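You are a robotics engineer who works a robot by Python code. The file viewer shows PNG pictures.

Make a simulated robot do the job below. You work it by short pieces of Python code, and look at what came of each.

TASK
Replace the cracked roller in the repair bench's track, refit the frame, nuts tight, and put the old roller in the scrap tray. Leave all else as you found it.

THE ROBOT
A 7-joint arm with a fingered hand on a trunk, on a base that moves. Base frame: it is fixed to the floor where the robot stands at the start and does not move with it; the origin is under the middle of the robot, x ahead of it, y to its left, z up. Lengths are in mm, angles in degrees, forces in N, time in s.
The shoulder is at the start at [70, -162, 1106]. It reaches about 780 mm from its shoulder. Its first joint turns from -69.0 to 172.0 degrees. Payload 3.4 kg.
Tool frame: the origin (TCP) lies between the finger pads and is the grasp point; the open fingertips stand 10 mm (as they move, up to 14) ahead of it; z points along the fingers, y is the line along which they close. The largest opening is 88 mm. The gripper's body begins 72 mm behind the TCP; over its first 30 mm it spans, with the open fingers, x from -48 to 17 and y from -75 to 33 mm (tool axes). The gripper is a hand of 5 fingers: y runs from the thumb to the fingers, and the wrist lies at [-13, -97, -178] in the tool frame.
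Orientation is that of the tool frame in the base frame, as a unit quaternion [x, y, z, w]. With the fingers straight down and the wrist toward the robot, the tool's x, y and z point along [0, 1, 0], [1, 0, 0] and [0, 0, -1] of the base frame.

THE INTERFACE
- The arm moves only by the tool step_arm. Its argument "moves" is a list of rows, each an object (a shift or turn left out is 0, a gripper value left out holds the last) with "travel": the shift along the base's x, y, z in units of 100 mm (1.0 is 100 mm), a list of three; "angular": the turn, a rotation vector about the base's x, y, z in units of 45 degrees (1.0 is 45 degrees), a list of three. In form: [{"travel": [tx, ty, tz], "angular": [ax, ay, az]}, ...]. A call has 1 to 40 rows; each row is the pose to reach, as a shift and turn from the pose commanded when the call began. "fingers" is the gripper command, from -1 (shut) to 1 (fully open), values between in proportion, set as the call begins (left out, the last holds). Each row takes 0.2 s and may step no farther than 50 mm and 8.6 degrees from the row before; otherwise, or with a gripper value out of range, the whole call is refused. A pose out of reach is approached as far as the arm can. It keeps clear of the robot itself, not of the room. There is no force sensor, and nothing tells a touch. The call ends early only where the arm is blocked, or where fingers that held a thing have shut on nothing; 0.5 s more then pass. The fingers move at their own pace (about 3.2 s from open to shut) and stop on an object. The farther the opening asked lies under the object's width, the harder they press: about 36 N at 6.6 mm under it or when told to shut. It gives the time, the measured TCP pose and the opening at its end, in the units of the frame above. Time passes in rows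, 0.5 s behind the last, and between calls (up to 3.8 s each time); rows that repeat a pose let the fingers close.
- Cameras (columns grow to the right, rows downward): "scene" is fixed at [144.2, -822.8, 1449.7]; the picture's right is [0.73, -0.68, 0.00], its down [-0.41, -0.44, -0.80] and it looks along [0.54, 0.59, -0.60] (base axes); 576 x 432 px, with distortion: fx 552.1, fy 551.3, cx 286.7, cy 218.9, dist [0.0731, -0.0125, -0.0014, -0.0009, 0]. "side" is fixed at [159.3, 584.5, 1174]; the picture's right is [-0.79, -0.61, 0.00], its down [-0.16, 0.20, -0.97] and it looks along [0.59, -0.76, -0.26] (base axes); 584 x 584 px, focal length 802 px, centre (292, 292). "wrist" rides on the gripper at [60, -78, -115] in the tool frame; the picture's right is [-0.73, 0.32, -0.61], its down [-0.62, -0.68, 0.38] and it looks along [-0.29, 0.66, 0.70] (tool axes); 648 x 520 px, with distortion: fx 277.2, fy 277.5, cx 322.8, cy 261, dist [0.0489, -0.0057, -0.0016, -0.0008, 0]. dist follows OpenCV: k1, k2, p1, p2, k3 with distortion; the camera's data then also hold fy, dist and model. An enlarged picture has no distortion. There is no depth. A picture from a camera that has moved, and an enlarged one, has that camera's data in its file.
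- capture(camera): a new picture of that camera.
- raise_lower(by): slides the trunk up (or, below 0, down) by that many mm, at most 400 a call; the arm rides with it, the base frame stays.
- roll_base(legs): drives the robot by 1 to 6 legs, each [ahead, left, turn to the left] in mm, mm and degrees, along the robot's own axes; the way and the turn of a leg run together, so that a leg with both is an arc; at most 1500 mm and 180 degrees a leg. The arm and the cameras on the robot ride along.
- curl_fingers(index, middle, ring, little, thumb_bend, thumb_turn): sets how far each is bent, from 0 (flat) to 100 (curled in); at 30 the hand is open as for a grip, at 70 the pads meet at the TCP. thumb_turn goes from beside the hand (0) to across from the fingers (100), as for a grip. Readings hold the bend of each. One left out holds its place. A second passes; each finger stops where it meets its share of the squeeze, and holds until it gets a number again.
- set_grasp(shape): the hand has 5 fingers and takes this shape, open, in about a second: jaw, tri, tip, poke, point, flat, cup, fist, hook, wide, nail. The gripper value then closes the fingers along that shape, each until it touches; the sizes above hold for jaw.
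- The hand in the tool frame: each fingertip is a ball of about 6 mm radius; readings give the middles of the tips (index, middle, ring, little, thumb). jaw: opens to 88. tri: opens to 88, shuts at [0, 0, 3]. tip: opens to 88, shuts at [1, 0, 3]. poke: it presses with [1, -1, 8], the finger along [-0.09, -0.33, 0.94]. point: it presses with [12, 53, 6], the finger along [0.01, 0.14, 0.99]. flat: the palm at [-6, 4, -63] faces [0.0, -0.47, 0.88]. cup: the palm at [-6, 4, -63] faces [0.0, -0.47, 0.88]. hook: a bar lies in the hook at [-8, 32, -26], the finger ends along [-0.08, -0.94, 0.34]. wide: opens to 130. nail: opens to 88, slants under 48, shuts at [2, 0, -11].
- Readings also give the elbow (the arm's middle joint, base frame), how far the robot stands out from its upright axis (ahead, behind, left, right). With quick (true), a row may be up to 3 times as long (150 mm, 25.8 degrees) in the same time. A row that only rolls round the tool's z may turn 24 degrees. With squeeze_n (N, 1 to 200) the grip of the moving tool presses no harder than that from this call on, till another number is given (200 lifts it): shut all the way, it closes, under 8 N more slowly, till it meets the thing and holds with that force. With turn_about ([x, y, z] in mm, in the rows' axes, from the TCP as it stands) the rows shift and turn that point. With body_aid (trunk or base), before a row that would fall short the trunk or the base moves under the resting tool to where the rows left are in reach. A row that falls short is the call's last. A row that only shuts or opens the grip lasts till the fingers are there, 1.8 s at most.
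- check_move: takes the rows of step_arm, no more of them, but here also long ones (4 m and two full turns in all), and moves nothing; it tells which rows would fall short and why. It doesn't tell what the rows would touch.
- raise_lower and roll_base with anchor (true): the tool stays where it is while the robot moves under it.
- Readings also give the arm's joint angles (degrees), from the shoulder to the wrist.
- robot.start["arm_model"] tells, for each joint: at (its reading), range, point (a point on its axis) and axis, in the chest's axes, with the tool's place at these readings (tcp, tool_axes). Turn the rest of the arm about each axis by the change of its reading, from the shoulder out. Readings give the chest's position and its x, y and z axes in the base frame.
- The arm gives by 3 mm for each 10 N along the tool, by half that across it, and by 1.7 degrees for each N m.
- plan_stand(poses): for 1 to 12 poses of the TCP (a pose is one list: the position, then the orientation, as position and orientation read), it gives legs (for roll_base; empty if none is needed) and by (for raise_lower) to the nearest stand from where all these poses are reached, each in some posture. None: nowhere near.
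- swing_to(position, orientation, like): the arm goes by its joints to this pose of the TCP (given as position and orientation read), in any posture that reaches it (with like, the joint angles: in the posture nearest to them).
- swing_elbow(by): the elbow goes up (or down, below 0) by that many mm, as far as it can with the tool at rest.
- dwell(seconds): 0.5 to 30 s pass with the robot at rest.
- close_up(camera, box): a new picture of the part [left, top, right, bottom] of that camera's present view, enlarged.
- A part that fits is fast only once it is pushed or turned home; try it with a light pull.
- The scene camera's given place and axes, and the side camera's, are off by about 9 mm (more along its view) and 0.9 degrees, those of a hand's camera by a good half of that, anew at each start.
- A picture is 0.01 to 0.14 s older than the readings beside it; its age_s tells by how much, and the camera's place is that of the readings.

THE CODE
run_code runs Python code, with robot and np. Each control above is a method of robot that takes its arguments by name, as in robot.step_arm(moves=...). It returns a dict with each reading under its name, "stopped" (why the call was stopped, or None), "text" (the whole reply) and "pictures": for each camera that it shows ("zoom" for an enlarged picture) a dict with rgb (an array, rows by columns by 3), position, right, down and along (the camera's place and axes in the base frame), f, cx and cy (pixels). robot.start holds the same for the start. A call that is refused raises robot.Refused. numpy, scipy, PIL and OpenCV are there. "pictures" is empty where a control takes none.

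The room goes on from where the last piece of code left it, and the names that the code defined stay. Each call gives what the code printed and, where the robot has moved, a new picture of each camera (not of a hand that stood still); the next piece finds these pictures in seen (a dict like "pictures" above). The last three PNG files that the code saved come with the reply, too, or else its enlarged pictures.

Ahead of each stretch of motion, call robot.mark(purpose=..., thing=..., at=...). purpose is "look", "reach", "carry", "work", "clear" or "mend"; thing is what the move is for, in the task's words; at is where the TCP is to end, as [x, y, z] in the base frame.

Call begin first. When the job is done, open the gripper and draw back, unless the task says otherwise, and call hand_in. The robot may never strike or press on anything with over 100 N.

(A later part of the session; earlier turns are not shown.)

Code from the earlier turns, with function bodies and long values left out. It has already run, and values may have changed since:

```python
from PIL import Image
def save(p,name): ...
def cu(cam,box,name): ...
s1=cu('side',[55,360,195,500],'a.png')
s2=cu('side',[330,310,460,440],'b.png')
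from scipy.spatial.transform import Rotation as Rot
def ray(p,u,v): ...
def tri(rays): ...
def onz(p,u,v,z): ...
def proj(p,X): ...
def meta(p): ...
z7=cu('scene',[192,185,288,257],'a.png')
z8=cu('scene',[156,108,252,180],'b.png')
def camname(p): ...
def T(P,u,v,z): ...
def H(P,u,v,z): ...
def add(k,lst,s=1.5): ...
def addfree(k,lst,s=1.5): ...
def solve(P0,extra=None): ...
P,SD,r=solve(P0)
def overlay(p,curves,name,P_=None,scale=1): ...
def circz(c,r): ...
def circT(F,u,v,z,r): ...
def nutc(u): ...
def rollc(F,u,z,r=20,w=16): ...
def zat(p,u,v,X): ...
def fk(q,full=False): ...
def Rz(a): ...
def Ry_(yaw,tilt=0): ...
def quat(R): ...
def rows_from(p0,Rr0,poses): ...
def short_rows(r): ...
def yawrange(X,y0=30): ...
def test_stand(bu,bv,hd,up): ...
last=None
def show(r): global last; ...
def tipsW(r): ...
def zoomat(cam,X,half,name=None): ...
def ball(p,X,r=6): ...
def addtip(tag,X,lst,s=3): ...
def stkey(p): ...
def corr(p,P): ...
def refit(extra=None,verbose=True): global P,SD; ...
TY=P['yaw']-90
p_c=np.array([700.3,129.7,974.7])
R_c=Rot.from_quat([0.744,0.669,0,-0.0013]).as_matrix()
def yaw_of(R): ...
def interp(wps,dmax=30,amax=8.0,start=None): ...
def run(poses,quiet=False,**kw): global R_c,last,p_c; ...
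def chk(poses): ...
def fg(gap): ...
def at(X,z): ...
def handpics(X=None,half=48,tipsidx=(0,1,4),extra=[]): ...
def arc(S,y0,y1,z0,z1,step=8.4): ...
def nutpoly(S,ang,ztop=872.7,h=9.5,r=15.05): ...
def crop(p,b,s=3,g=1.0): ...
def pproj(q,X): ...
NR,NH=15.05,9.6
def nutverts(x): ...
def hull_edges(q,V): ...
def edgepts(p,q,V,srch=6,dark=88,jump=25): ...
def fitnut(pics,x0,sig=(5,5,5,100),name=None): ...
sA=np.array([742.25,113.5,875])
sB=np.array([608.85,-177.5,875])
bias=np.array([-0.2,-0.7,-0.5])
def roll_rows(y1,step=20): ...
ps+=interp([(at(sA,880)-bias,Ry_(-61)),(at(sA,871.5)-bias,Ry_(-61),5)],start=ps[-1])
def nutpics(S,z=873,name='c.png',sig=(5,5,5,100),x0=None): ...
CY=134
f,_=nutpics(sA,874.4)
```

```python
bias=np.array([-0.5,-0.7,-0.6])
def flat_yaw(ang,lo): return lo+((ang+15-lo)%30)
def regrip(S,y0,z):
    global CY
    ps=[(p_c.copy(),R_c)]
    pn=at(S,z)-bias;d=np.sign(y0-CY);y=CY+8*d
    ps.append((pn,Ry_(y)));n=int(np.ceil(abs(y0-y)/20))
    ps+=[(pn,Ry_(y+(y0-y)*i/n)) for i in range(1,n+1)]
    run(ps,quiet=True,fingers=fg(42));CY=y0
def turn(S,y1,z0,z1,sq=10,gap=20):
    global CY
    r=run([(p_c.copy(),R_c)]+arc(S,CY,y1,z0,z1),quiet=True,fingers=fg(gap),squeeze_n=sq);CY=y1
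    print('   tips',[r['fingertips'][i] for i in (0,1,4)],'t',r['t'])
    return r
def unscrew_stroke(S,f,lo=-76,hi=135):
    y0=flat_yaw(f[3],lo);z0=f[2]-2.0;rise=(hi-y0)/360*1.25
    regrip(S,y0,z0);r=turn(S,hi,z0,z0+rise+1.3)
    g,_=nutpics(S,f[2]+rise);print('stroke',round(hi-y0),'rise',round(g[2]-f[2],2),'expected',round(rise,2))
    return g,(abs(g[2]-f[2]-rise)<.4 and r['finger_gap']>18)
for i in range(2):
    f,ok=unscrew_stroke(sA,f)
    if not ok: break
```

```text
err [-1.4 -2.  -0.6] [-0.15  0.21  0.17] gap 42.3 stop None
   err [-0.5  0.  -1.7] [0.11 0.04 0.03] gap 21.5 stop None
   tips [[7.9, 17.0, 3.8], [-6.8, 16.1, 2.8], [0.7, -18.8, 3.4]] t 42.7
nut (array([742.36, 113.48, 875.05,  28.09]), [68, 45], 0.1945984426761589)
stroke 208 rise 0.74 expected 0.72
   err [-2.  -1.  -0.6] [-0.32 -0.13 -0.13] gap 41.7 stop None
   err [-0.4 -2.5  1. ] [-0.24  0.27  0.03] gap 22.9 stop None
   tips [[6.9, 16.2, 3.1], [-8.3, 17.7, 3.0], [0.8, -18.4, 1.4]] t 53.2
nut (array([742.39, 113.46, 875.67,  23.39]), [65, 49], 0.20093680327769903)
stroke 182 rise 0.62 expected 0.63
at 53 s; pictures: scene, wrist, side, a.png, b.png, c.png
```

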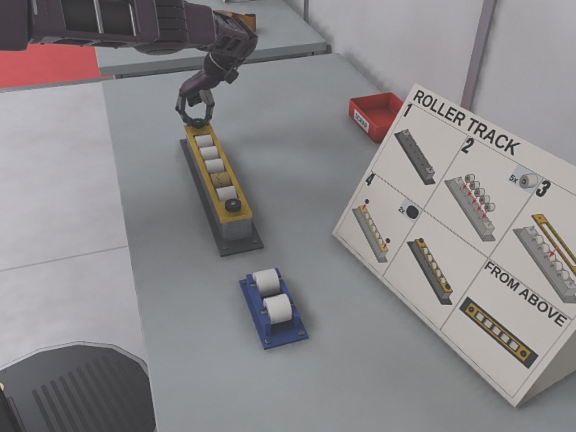

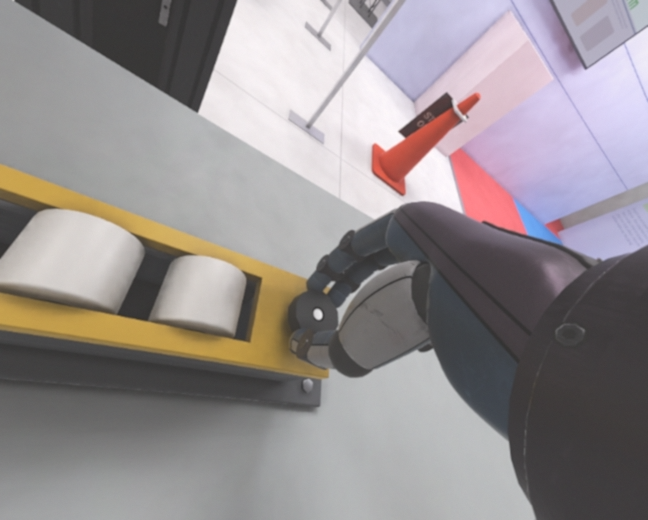

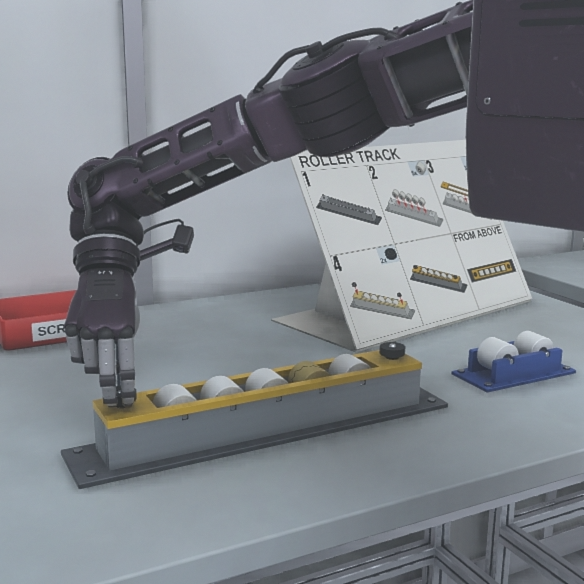

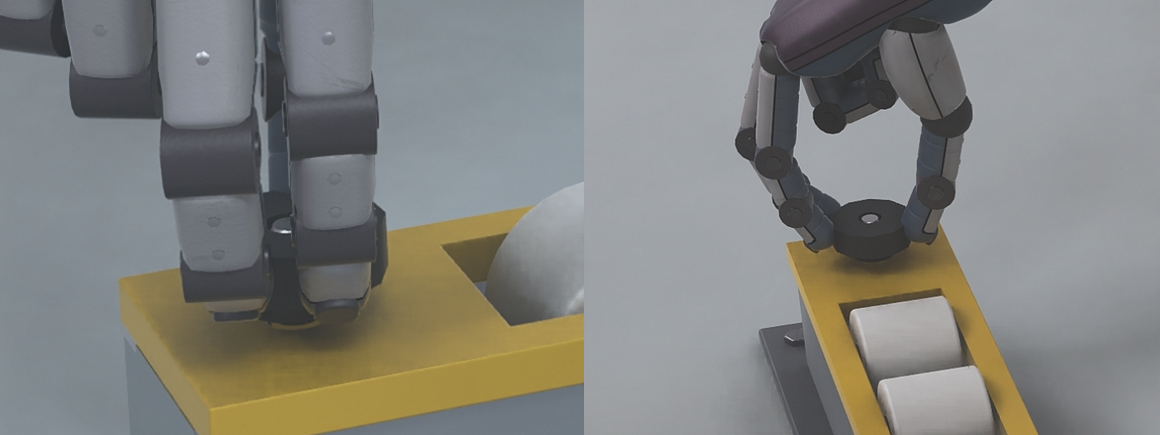

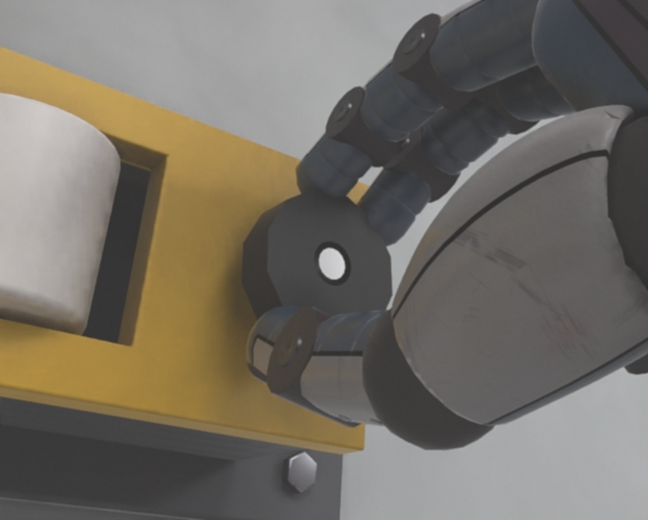

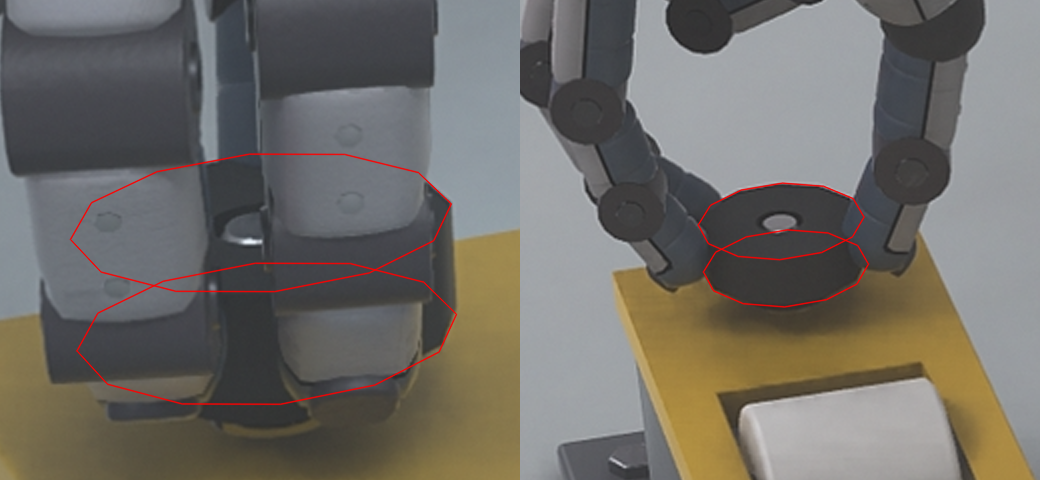

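```python
def unscrew_stroke(S,f,lo=-76,hi=135):
    y0=max(lo,flat_yaw(f[3],lo-9));z0=f[2]-2.0;rise=(hi-y0)/360*1.25
    regrip(S,y0,z0);r=turn(S,hi,z0,z0+rise+1.3)
    g,_=nutpics(S,f[2]+rise);print('stroke',round(hi-y0),'rise',round(g[2]-f[2],2),'expected',round(rise,2))
    return g,(abs(g[2]-f[2]-rise)<.3 and r['finger_gap']>18)
for i in range(4):
    f,ok=unscrew_stroke(sA,f,hi=136)
    if not ok: break
```

```text
err [-0.8  0.9 -0.6] [-0.13  0.1  -0.45] gap 41.7 stop None
   err [-0.8 -0.9 -0.3] [-0.3   0.12 -0.1 ] gap 22.3 stop None
   tips [[8.1, 16.3, 3.2], [-7.8, 16.9, 2.5], [0.3, -18.3, 1.2]] t 65.5
nut (array([742.44, 113.4 , 876.48,  22.58]), [52, 55], 0.22251343436391835)
stroke 212 rise 0.8 expected 0.74
   err [-1.1 -1.4  0.3] [-0.04  0.34 -0.33] gap 42.0 stop None
   err [ 0.  -0.6  0.3] [0.36 0.03 0.16] gap 22.0 stop None
   tips [[6.8, 18.1, 2.8], [-7.0, 16.8, 2.9], [-0.1, -18.9, 3.4]] t 76.9
nut (array([742.36, 113.44, 877.09,  22.39]), [67, 60], 0.30733831643948406)
stroke 212 rise 0.61 expected 0.74
   err [-0.6  0.1 -0.3] [ 0.11  0.01 -0.11] gap 41.9 stop None
   err [-0.5 -1.6 -1.1] [-0.35  0.23  0.05] gap 22.9 stop None
   tips [[7.1, 16.5, 3.1], [-7.6, 17.3, 3.3], [0.0, -18.0, 2.9]] t 88.2
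nut (array([742.36, 113.48, 877.74,  17.07]), [59, 65], 0.35680642923421146)
stroke 212 rise 0.65 expected 0.74
   err [-2.6 -0.2  0.5] [-0.05 -0.25 -0.28] gap 41.9 stop None
   err [-1.   1.3 -0.6] [0.21 0.09 0.16] gap 22.8 stop None
   tips [[7.9, 16.9, 2.7], [-7.9, 15.7, 3.5], [0.3, -18.2, 1.9]] t 98.9
nut (array([742.11, 113.6 , 880.02,   0.72]), [63, 72], 0.3221454663024133)
stroke 194 rise 2.28 expected 0.67
at 99 s; pictures: scene, wrist, side, a.png, b.png, c.png
```

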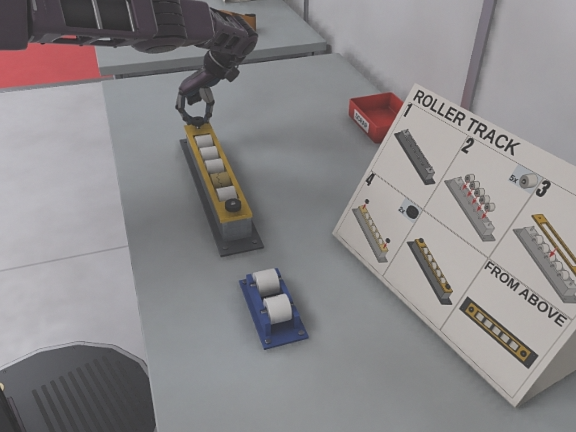

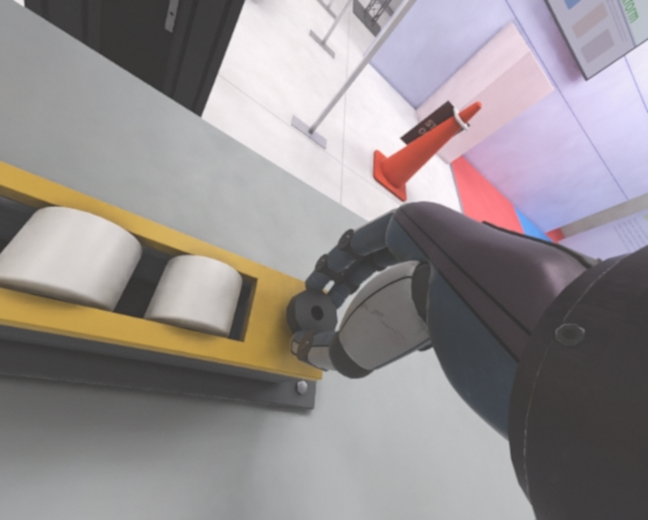

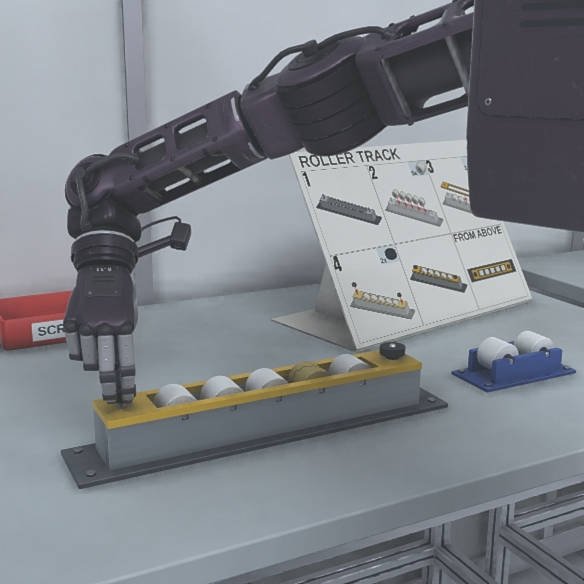

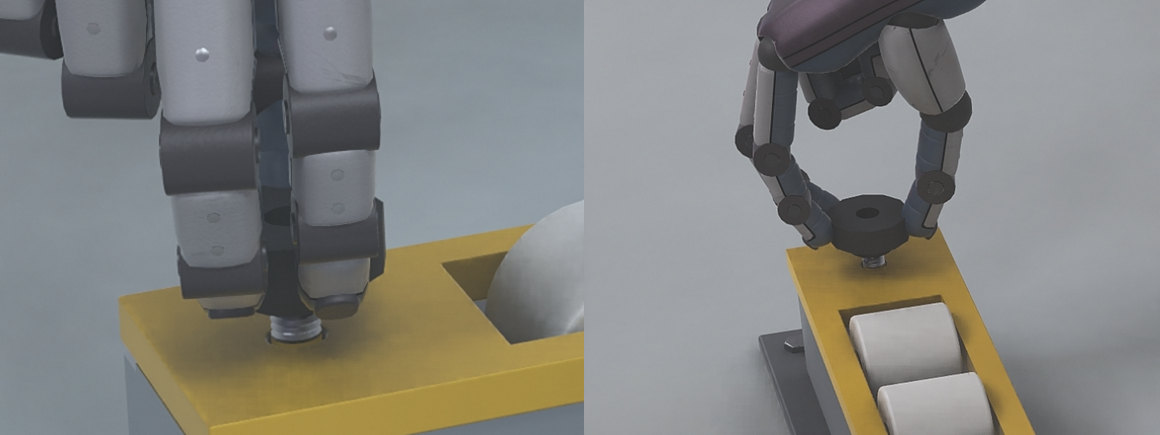

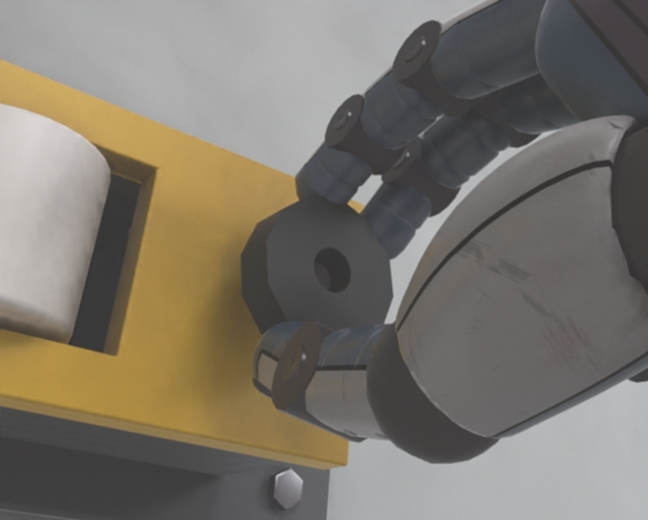

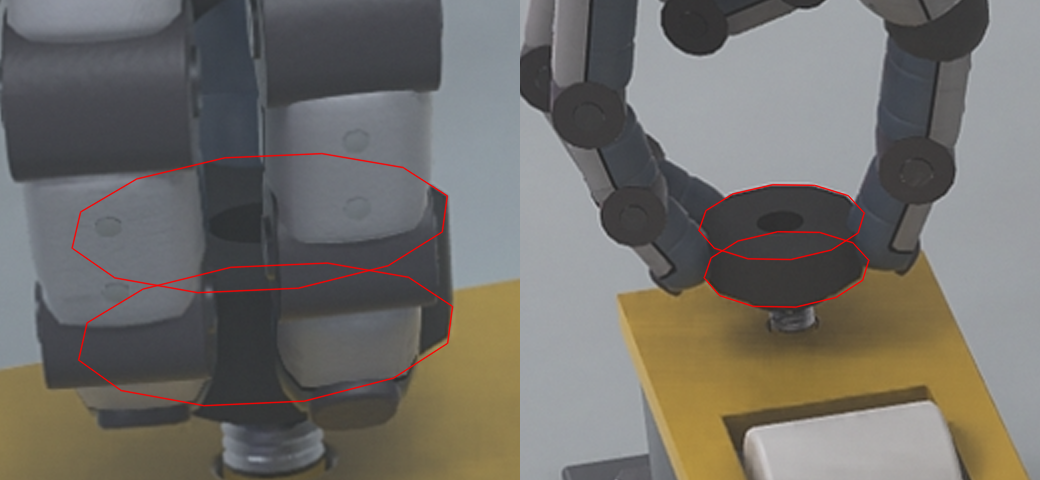

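```python
nA=T(P,215,-105,0);nB=T(P,-95,-105,0)
chk([(at(sA,900),Ry_(136)),(at(nA,850),Ry_(60)),(at(nA,813),Ry_(60)),(at(sB,900),Ry_(-80)),(at(sB,872),Ry_(30)),(at(sB,872),Ry_(160)),(at(nB,850),Ry_(60)),(at(nB,813),Ry_(60)),(T(P,0,0,900),Ry_(TY)),(T(P,60,-105,890),Ry_(TY)),(T(P,60,-105,822),Ry_(TY))])
robot.mark(purpose='carry',thing='first nut',at=at(nA,813.5).tolist())
ps=interp([(at(sA,884)-bias,Ry_(133),4),(at(sA,900)-bias,Ry_(124),7),(at((sA+nA)/2,895)-bias,Ry_(90)),(at(nA,845)-bias,Ry_(60),20),(at(nA,820)-bias,Ry_(45),10)])
r=run(ps);CY=45
f,_=nutpics(nA,822.3,sig=(5,5,5,100,5,5),x0=[nA[0],nA[1],822.3,0,0,0]);print(nA)
```

```text
would fall short: row 9, 10, 11 (row 9: joint 5, 6, 7 at its end (1 is at the shoulder); short by 77.0 mm and 40.0 degrees; another posture of the arm reaches the last pose; with body_aid the robot looks for a place from which the rows are in reach)
t 103.0 stop None pos [670.3, 206.4, 821.1] yaw 45.1 zax [ 0. -0. -1.] gap 22.9 bend [60.0, 60.0, 100.0, 100.0, 59.0, 100.0]
   tips [[6.7, 17.3, 3.7], [-8.0, 16.1, 2.9], [-20.5, -4.1, -55.0], [-30.9, -3.7, -58.3], [0.3, -18.2, 1.9]] q [84.6, -5.9, -138.6, 90.8, 20.3, -33.1, 101.9] chest [245.8, 104.8, 1245.0]
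   err [-0.2 -1.3  0.5] [-0.19 -0.17  0.08] gap 22.9 stop None
nut (array([669.17, 208.27, 822.53,  29.22,   1.32,   1.83]), [162, 60], 0.3347133234972688)
[669.97 206.96   0.  ]
at 103 s; pictures: scene, wrist, side, a.png, b.png, c.png
```

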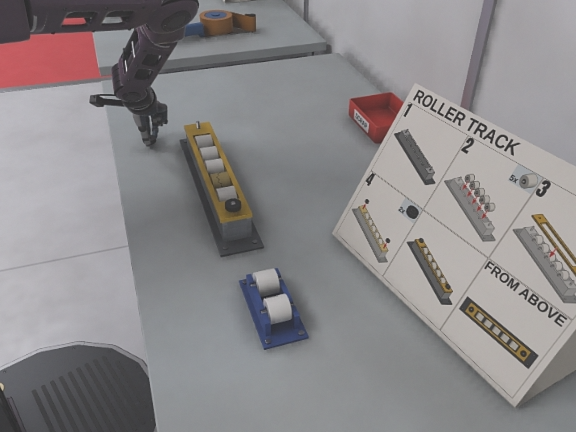

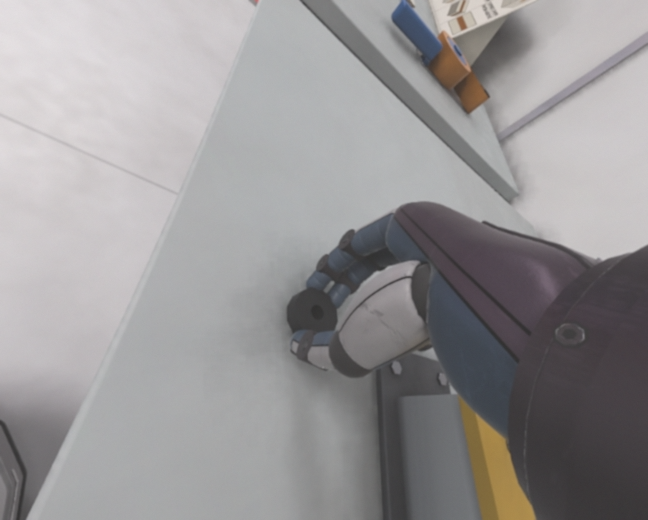

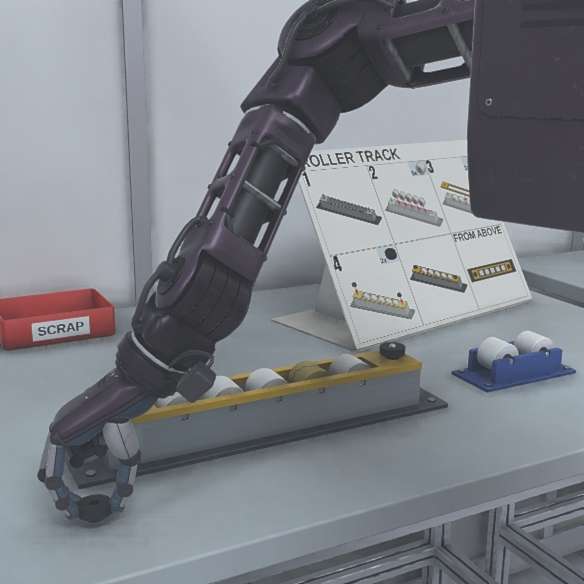

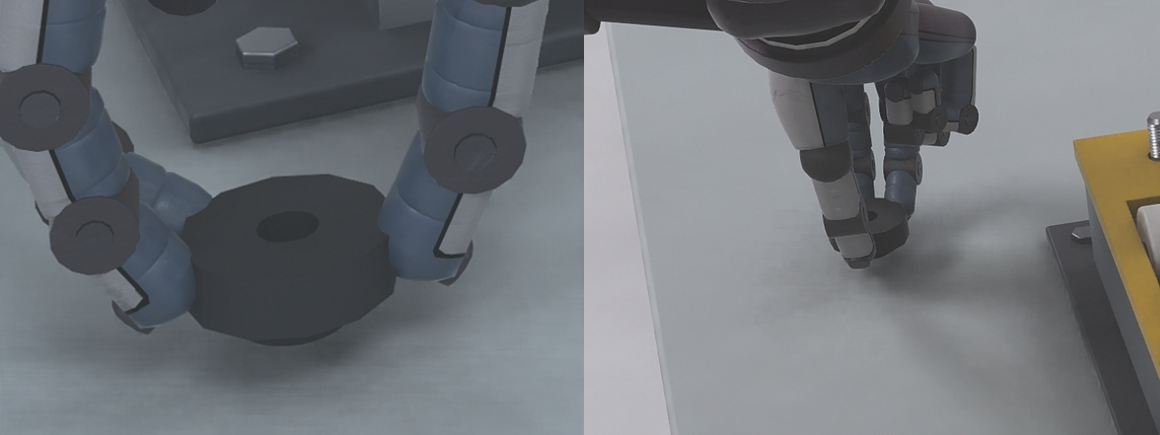

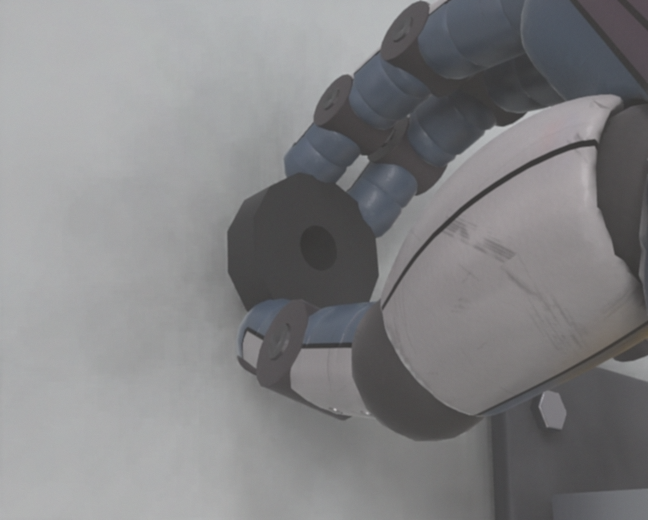

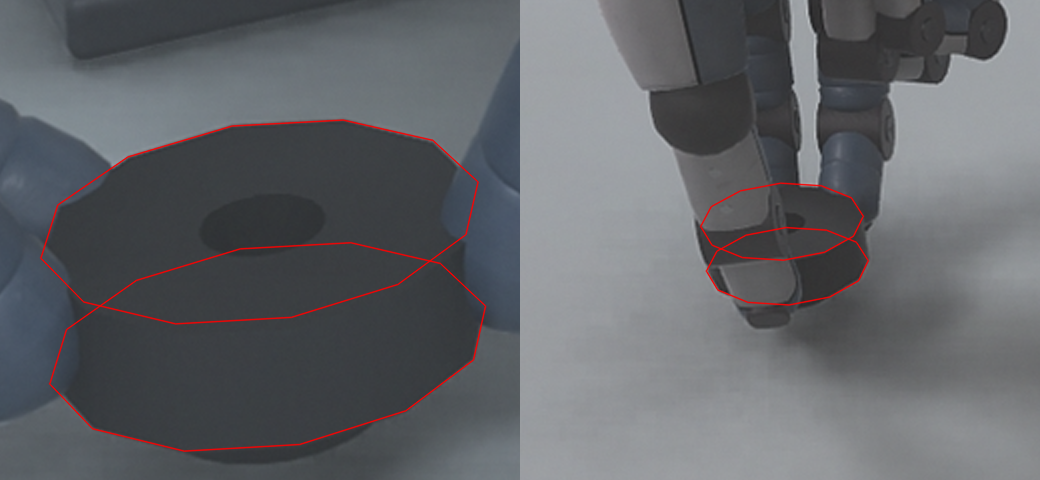

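```python
r=run(interp([(at(nA,813.3)-bias,Ry_(45),3.5)]),quiet=True)
robot.mark(purpose='clear',thing='first nut',at=at(nA,813.3).tolist())
r=run([(p_c,R_c)],fingers=fg(42))
f,_=nutpics(nA,816,sig=(5,5,5,100,5,5),x0=[nA[0],nA[1],816,0,0,0]);fA=f.copy()
for lo,hi in ((-98,142),(-68,142),(-68,157),(-68,172),(-98,172)):
    ps=[(at(nA,900),Ry_(30)),(at(sB,900),Ry_(lo+10))]
    for k in range(3): ps+=[(at(sB,872),Ry_(a)) for a in (lo,lo+90,hi-70,hi,hi-70,lo+90)]
    ps+=[(at(sB,872),Ry_(hi)),(at(nB,850),Ry_(60)),(at(nB,813),Ry_(45)),(T(P,0,0,900),Ry_(TY)),(T(P,60,-105,890),Ry_(TY)),(T(P,60,-105,822),Ry_(TY))]
    for sub in (ps[:6]+ps[-5:],ps[:9]):
        try: print(lo,hi,end=' ');chk(sub)
        except robot.Refused as e: print(e)
```

```text
err [-2.  -1.4  0.5] [-0.15 -0.06  0.33] gap 22.9 stop None
t 105.2 stop None pos [668.6, 206.5, 814.5] yaw 45.3 zax [ 0. -0. -1.] gap 42.1 bend [51.0, 51.0, 95.0, 97.0, 51.0, 100.0]
   tips [[7.7, 27.6, 4.4], [-7.9, 27.2, 3.5], [-20.6, -6.4, -46.8], [-30.2, -8.3, -52.8], [0.1, -27.6, 3.2]] q [81.5, -4.2, -136.3, 89.5, 20.7, -33.8, 97.3] chest [245.4, 104.2, 1246.9]
   err [-1.9 -1.2  0.6] [-0.15 -0.06  0.33] gap 42.1 stop None
nut (array([668.04, 208.07, 815.07,   0.57,  -0.18,  -0.27]), [201, 17], 0.12521811482662315)
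-98 142 would fall short: row 3, 4 (row 3: joint 6, 7 at its end (1 is at the shoulder); short by 29.0 mm and 10.0 degrees; another posture of the arm reaches the last pose; with body_aid the robot looks for a place from which the rows are in reach)
-98 142 would fall short: row 3, 4, 9 (row 3: joint 6, 7 at its end (1 is at the shoulder); short by 29.0 mm and 10.0 degrees; another posture of the arm reaches the last pose; with body_aid the robot looks for a place from which the rows are in reach)
-68 142 every row is in reach
-68 142 every row is in reach
-68 157 every row is in reach
-68 157 every row is in reach
-68 172 every row is in reach
-68 172 every row is in reach
-98 172 would fall short: row 3, 4 (row 3: joint 6, 7 at its end (1 is at the shoulder); short by 29.0 mm and 10.0 degrees; another posture of the arm reaches the last pose; with body_aid the robot looks for a place from which the rows are in reach)
-98 172 would fall short: row 3, 4, 9 (row 3: joint 6, 7 at its end (1 is at the shoulder); short by 29.0 mm and 10.0 degrees; another posture of the arm reaches the last pose; with body_aid the robot looks for a place from which the rows are in reach)
at 105 s; pictures: scene, wrist, side, a.png, b.png, c.png
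```

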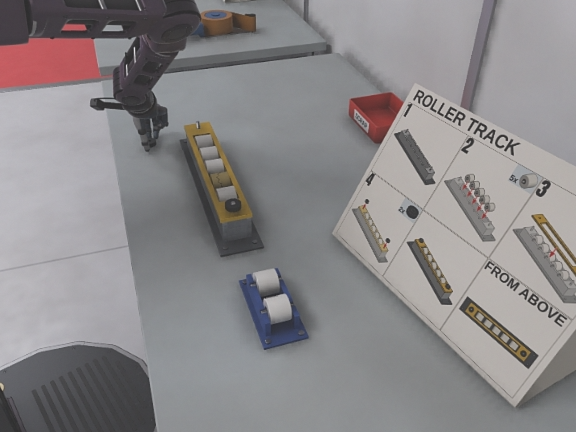

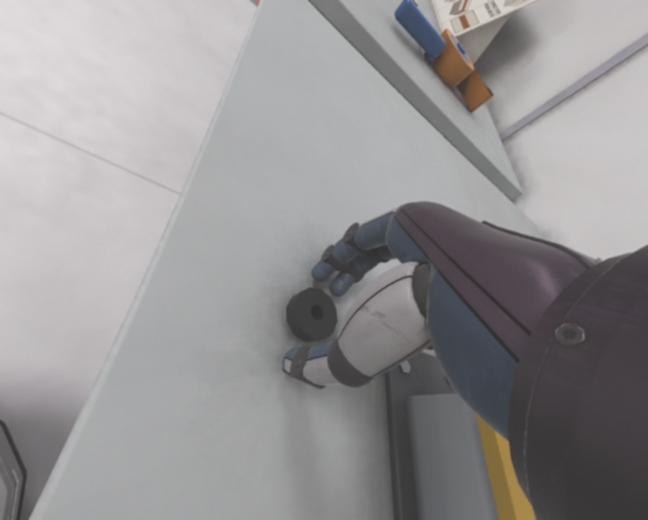

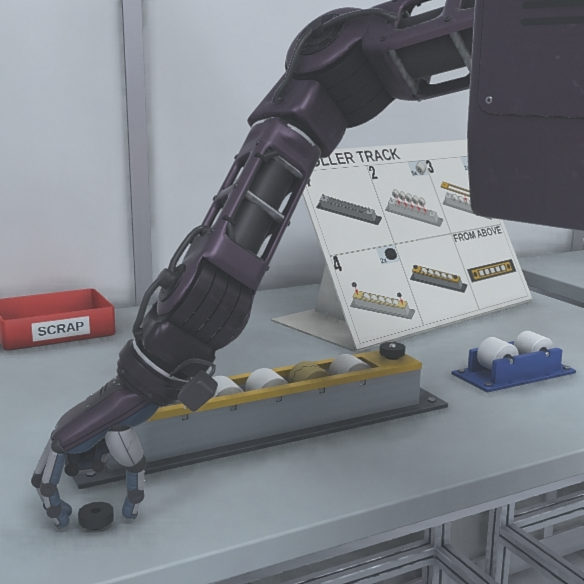

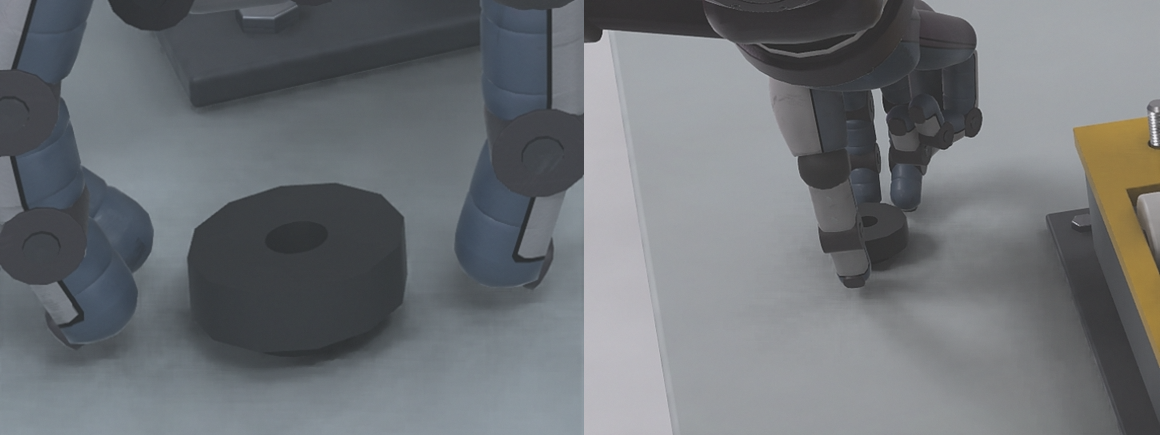

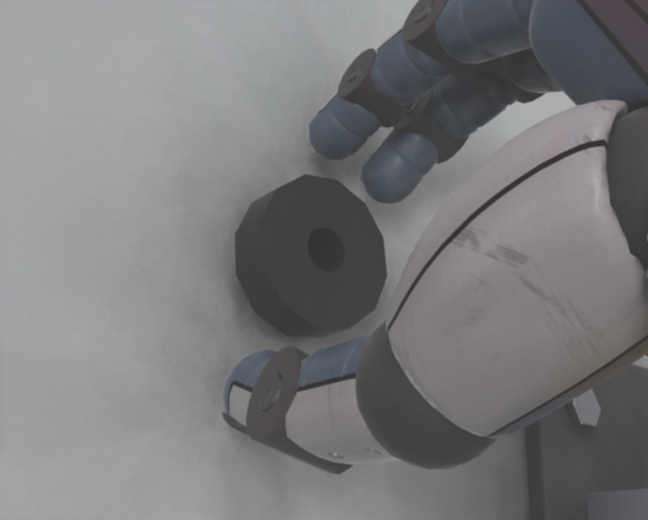

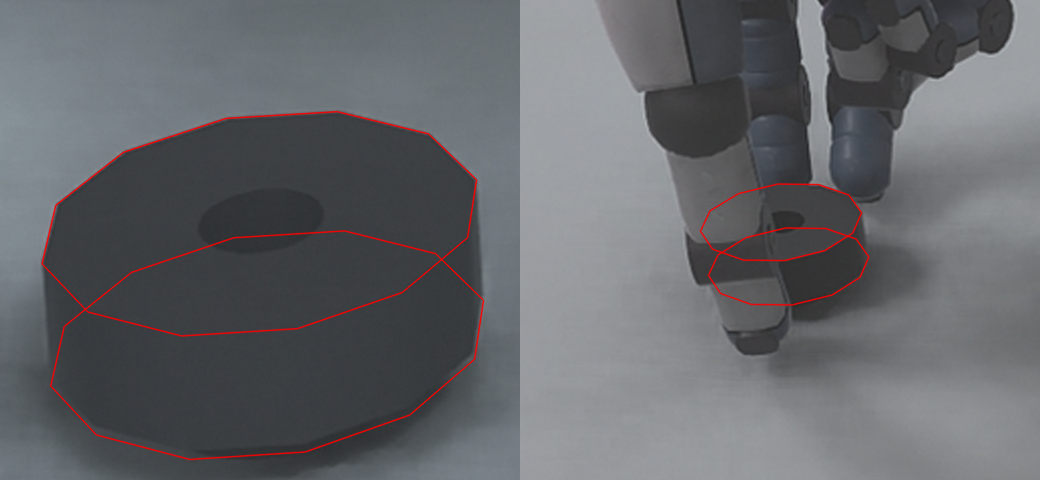

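```python
def spline(wps,dmax=30,amax=8.0):
    # rounded path through (position,yaw,step) waypoints
    from scipy.interpolate import PchipInterpolator
    X=np.array([list(p_c)+[CY]]+[list(np.array(w[0])-bias)+[w[1]] for w in wps],float)
    c=[0]
    for i,w in enumerate(wps):
        d=X[i+1]-X[i];c.append(c[-1]+max(np.linalg.norm(d[:3])/(w[2] if len(w)>2 else dmax),abs(d[3])/amax,.3))
    F=PchipInterpolator(c,X);n=int(np.ceil(c[-1]))
    while True:
        Y=F(np.linspace(0,c[-1],n+1));D=np.diff(Y,axis=0)
        if np.linalg.norm(D[:,:3],axis=1).max()<48 and np.abs(D[:,3]).max()<8.5: break
        n+=1
    return [(y[:3],Ry_(y[3])) for y in Y[1:]]
def go(wps,check=True,**kw):
    global CY
    ps=spline(wps)
    if check and short_rows(chk(ps)): raise RuntimeError('short')
    r=run(ps,**kw);CY=wps[-1][1];return r
robot.mark(purpose='reach',thing='second nut',at=at(sB,871.3).tolist())
r=go([(at(nA,835),42,12),(T(P,170,-100,895),20),(T(P,-100,-20,915),-52),(at(sB,892),-68,20),(at(sB,871.3),-68,8)])
pf=handpics(extra=[circz(at(sB,873.2),15)])
```

```text
every row is in reach
t 110.2 stop None pos [608.7, -176.9, 871.5] yaw -67.7 zax [ 0. -0. -1.] gap 42.1 bend [51.0, 51.0, 95.0, 96.0, 51.0, 100.0]
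   tips [[7.7, 27.6, 4.4], [-7.9, 27.2, 3.5], [-20.6, -6.4, -46.8], [-30.7, -7.3, -52.1], [0.1, -27.6, 3.2]] q [95.7, 36.6, -146.8, 122.0, 45.7, -79.3, 165.1] chest [245.6, 103.3, 1245.7]
   err [-0.6 -0.1 -0.4] [-0.07 -0.25  0.26] gap 42.1 stop None
at 110 s; pictures: scene, wrist, side, a.png, b.png, c.png
```

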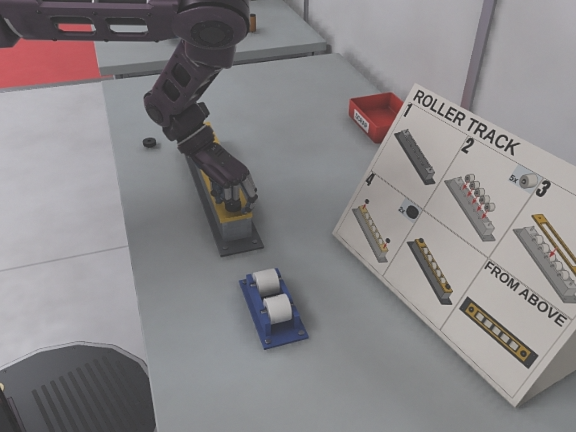

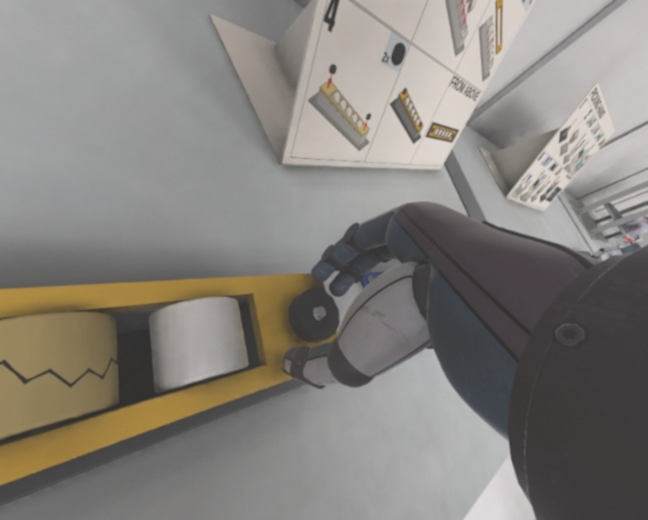

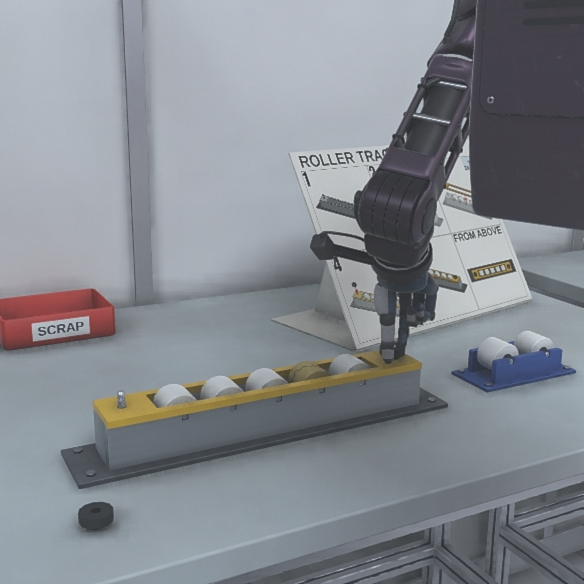

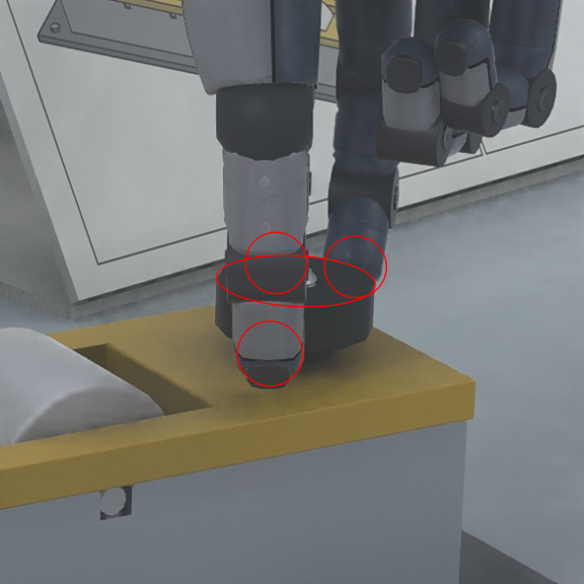

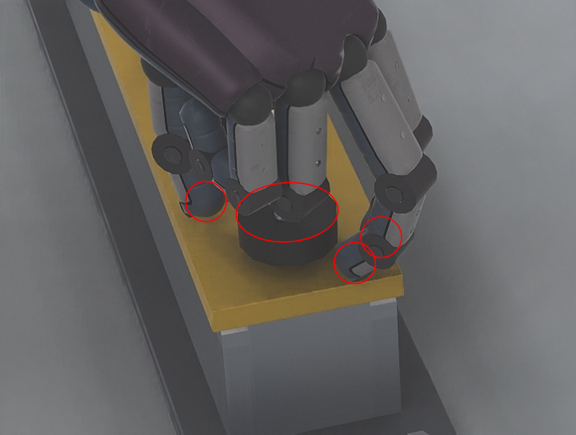

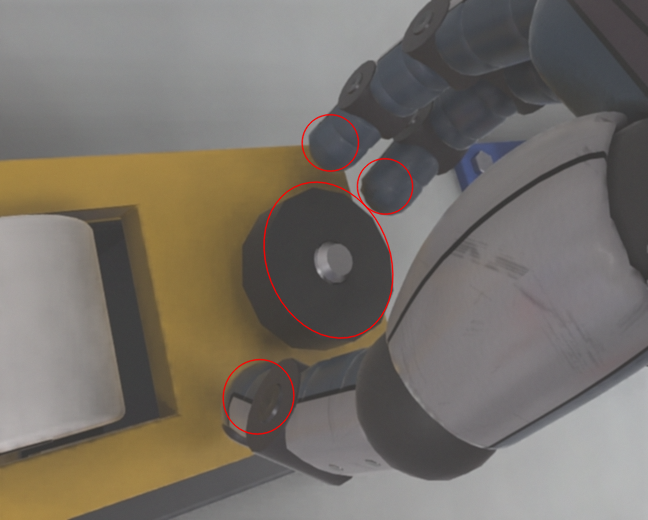

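```python
HR,HH=7.5,14.0
def nutverts(x):
    a=np.radians(x[3]+30*np.arange(12));top=np.stack([NR*np.cos(a),NR*np.sin(a),0*a],1)
    b=np.radians(15*np.arange(24));hub=np.stack([HR*np.cos(b),HR*np.sin(b),0*b-HH],1)
    V=np.vstack([top,top-[0,0,NH],hub])
    if len(x)>4: V=(V+[0,0,NH/2])@Rot.from_rotvec(np.radians([x[4],x[5],0])).as_matrix().T-[0,0,NH/2]
    return V+x[:3]
na=[zoomat('side',at(nA,815),48),zoomat('scene',at(nA,815),48)]
for NR,NH,HR,HH in [(15.05,9.6,7.5,14),(15,10,7.5,14),(15,10,8,14),(15,10,8,14.5),(15.1,10,8,14),(15,9.5,8,14),(15.2,10,8,14),(15.3,10,8,14)]:
    print(NR,NH,HR,HH,fitnut(na,[669,208,815.5,0]))
NR,NH,HR,HH=15.1,10,8,14
robot.mark(purpose='work',thing='second nut',at=at(sB,871.5).tolist())
r=turn(sB,-18,871.3,871.3,sq=13,gap=19)
f,_=nutpics(sB,873.4)
```

```text
15.05 9.6 7.5 14 (array([668.14, 208.  , 815.05,   0.72]), [218, 84], 0.13654471681923752)
15 10 7.5 14 (array([668.13, 208.01, 815.09,  29.92]), [215, 87], 0.07192176644018389)
15 10 8 14 (array([668.13, 208.01, 815.09,  29.92]), [215, 87], 0.07218427698278163)
15 10 8 14.5 (array([668.13, 208.01, 815.09,  29.92]), [215, 87], 0.07189119609937933)
15.1 10 8 14 (array([668.15, 207.98, 815.01,   1.74]), [215, 91], 0.25408545937848714)
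15 9.5 8 14 (array([668.13, 208.01, 815.1 ,  29.89]), [214, 84], 0.0763126454767189)
15.2 10 8 14 (array([668.15, 207.97, 814.94,   4.08]), [208, 90], 0.3581943164012955)
15.3 10 8 14 (array([668.15, 207.95, 814.87,   6.08]), [207, 90], 0.4885789529053568)
   err [-1.1 -0.8 -0.3] [ 0.23 -0.12 -0.14] gap 21.2 stop None
   tips [[8.3, 15.5, 2.7], [-6.9, 16.8, 3.0], [0.4, -18.2, 2.1]] t 113.0
nut (array([ 608.67, -177.66,  873.37,   19.76]), [41, 48], 0.16609987873246723)
at 113 s; pictures: scene, wrist, side, a.png, b.png, c.png
```

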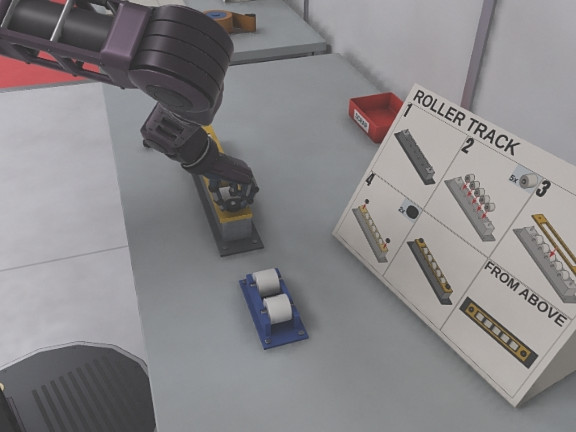

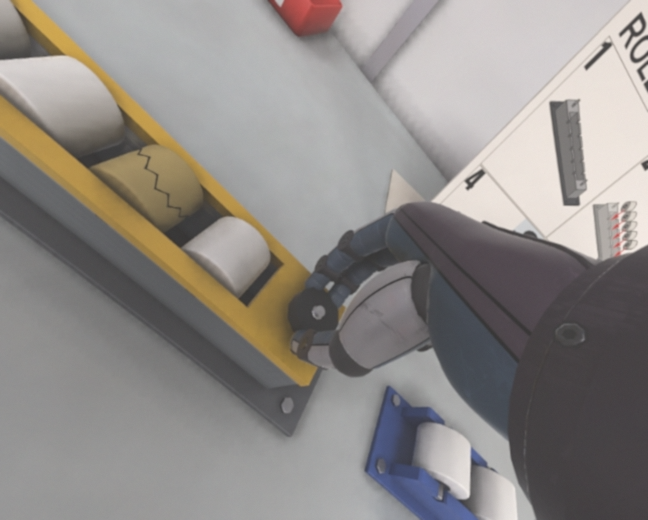

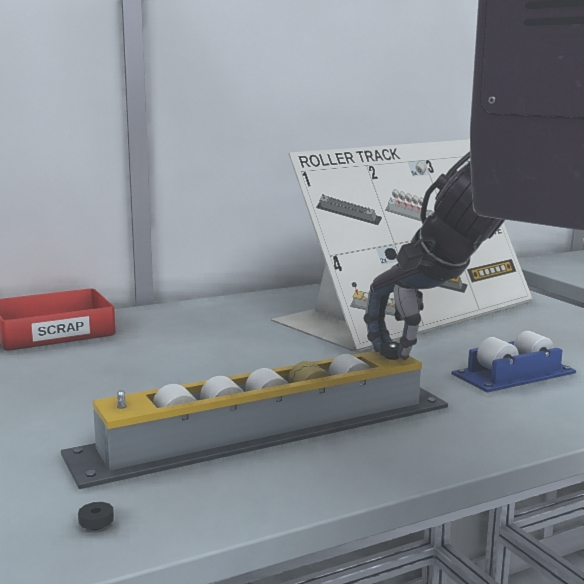

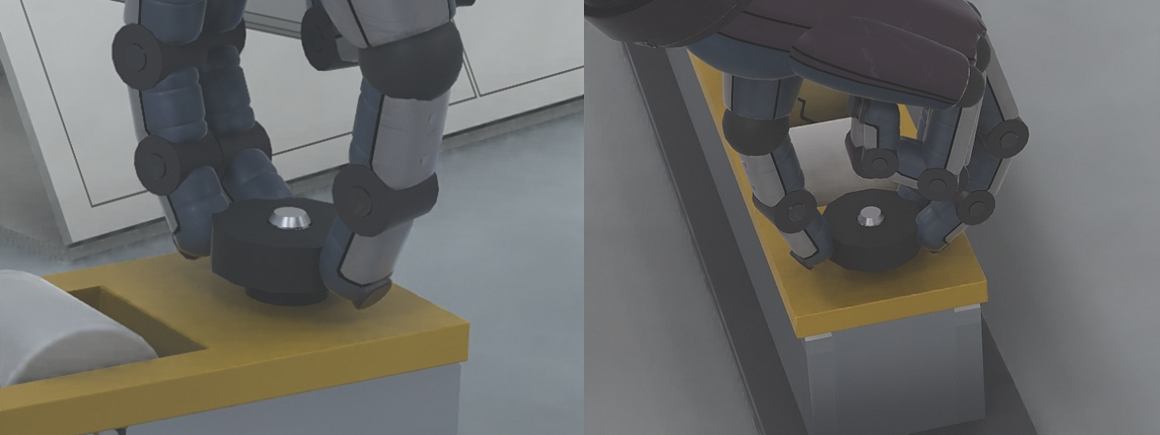

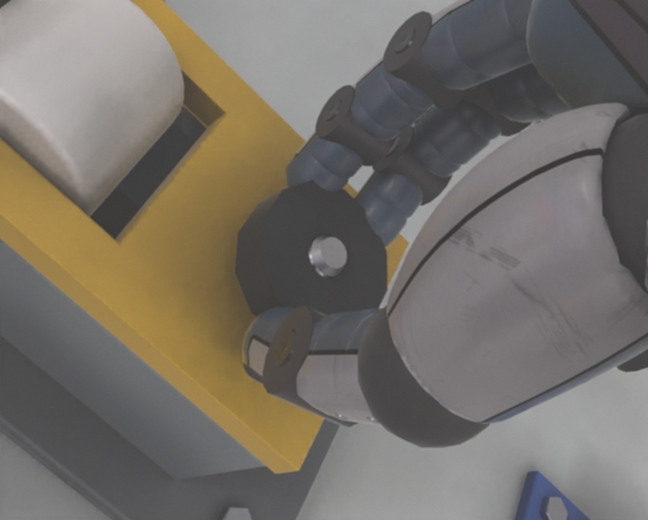

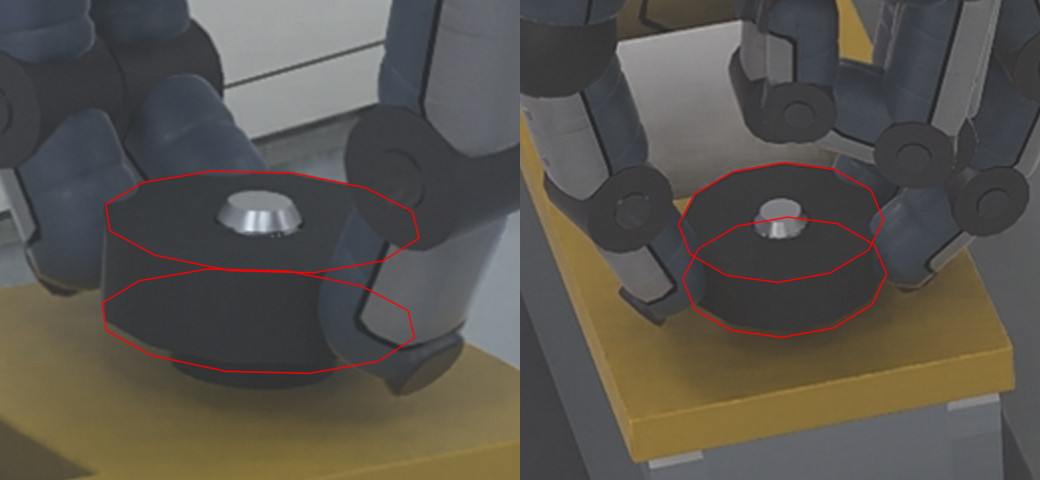

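```python
NR,NH,HR,HH=15.0,10,8,14
print('start heights',fitnut([s1,z8],[*sA[:2],873.2,0]),fitnut([s2,z7],[*sB[:2],873.2,0]))
def trip(S,seq): return short_rows(chk([(at(S,873),Ry_(a)) for a in seq]))
assert not trip(sB,[60,147,60,-20,-70,20,100,147])
r=run(arc(sB,CY,147,871.3,872.3));CY=147
f,_=nutpics(sB,874)
for i in range(2):
    assert not trip(sB,[60,-20,-70,20,100,147])
    f,ok=unscrew_stroke(sB,f,lo=-68,hi=147)
    print(last['joint angles'])
    if not ok: break
```

```text
start heights (array([742.22, 113.51, 873.3 ,   5.37]), [141, 91], 0.09560058990862785) (array([ 608.84, -177.49,  873.23,    6.18]), [129, 121], 0.24066652236004415)
every row is in reach
t 117.7 stop None pos [608.4, -178.0, 871.8] yaw 147.0 zax [-0.  0. -1.] gap 20.6 bend [60.0, 60.0, 100.0, 100.0, 60.0, 100.0]
   tips [[8.3, 15.5, 2.7], [-8.3, 17.0, 2.5], [-21.5, -3.0, -54.8], [-30.3, -4.8, -58.7], [-0.8, -18.8, 3.0]] q [82.1, 47.6, -119.0, 81.0, 123.0, -76.9, -132.2] chest [245.2, 102.1, 1246.1]
   err [-1.  -1.2 -1.1] [ 0.15  0.21 -0.03] gap 20.6 stop None
nut (array([ 608.8 , -177.5 ,  873.95,    3.61]), [54, 49], 0.1755587689414142)
would fall short: row 3, 4 (row 3: joint 6, 7 at its end (1 is at the shoulder); short by 1.0 mm and 54.0 degrees; another posture of the arm reaches the last pose; with body_aid the robot looks for a place from which the rows are in reach)
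Traceback (most recent call last):
  File "code33", line 9, in <module>
    assert not trip(sB,[60,-20,-70,20,100,147])
           ^^^^^^^^^^^^^^^^^^^^^^^^^^^^^^^^^^^^
AssertionError
at 118 s; pictures: scene, wrist, side, a.png, b.png, c.png
```

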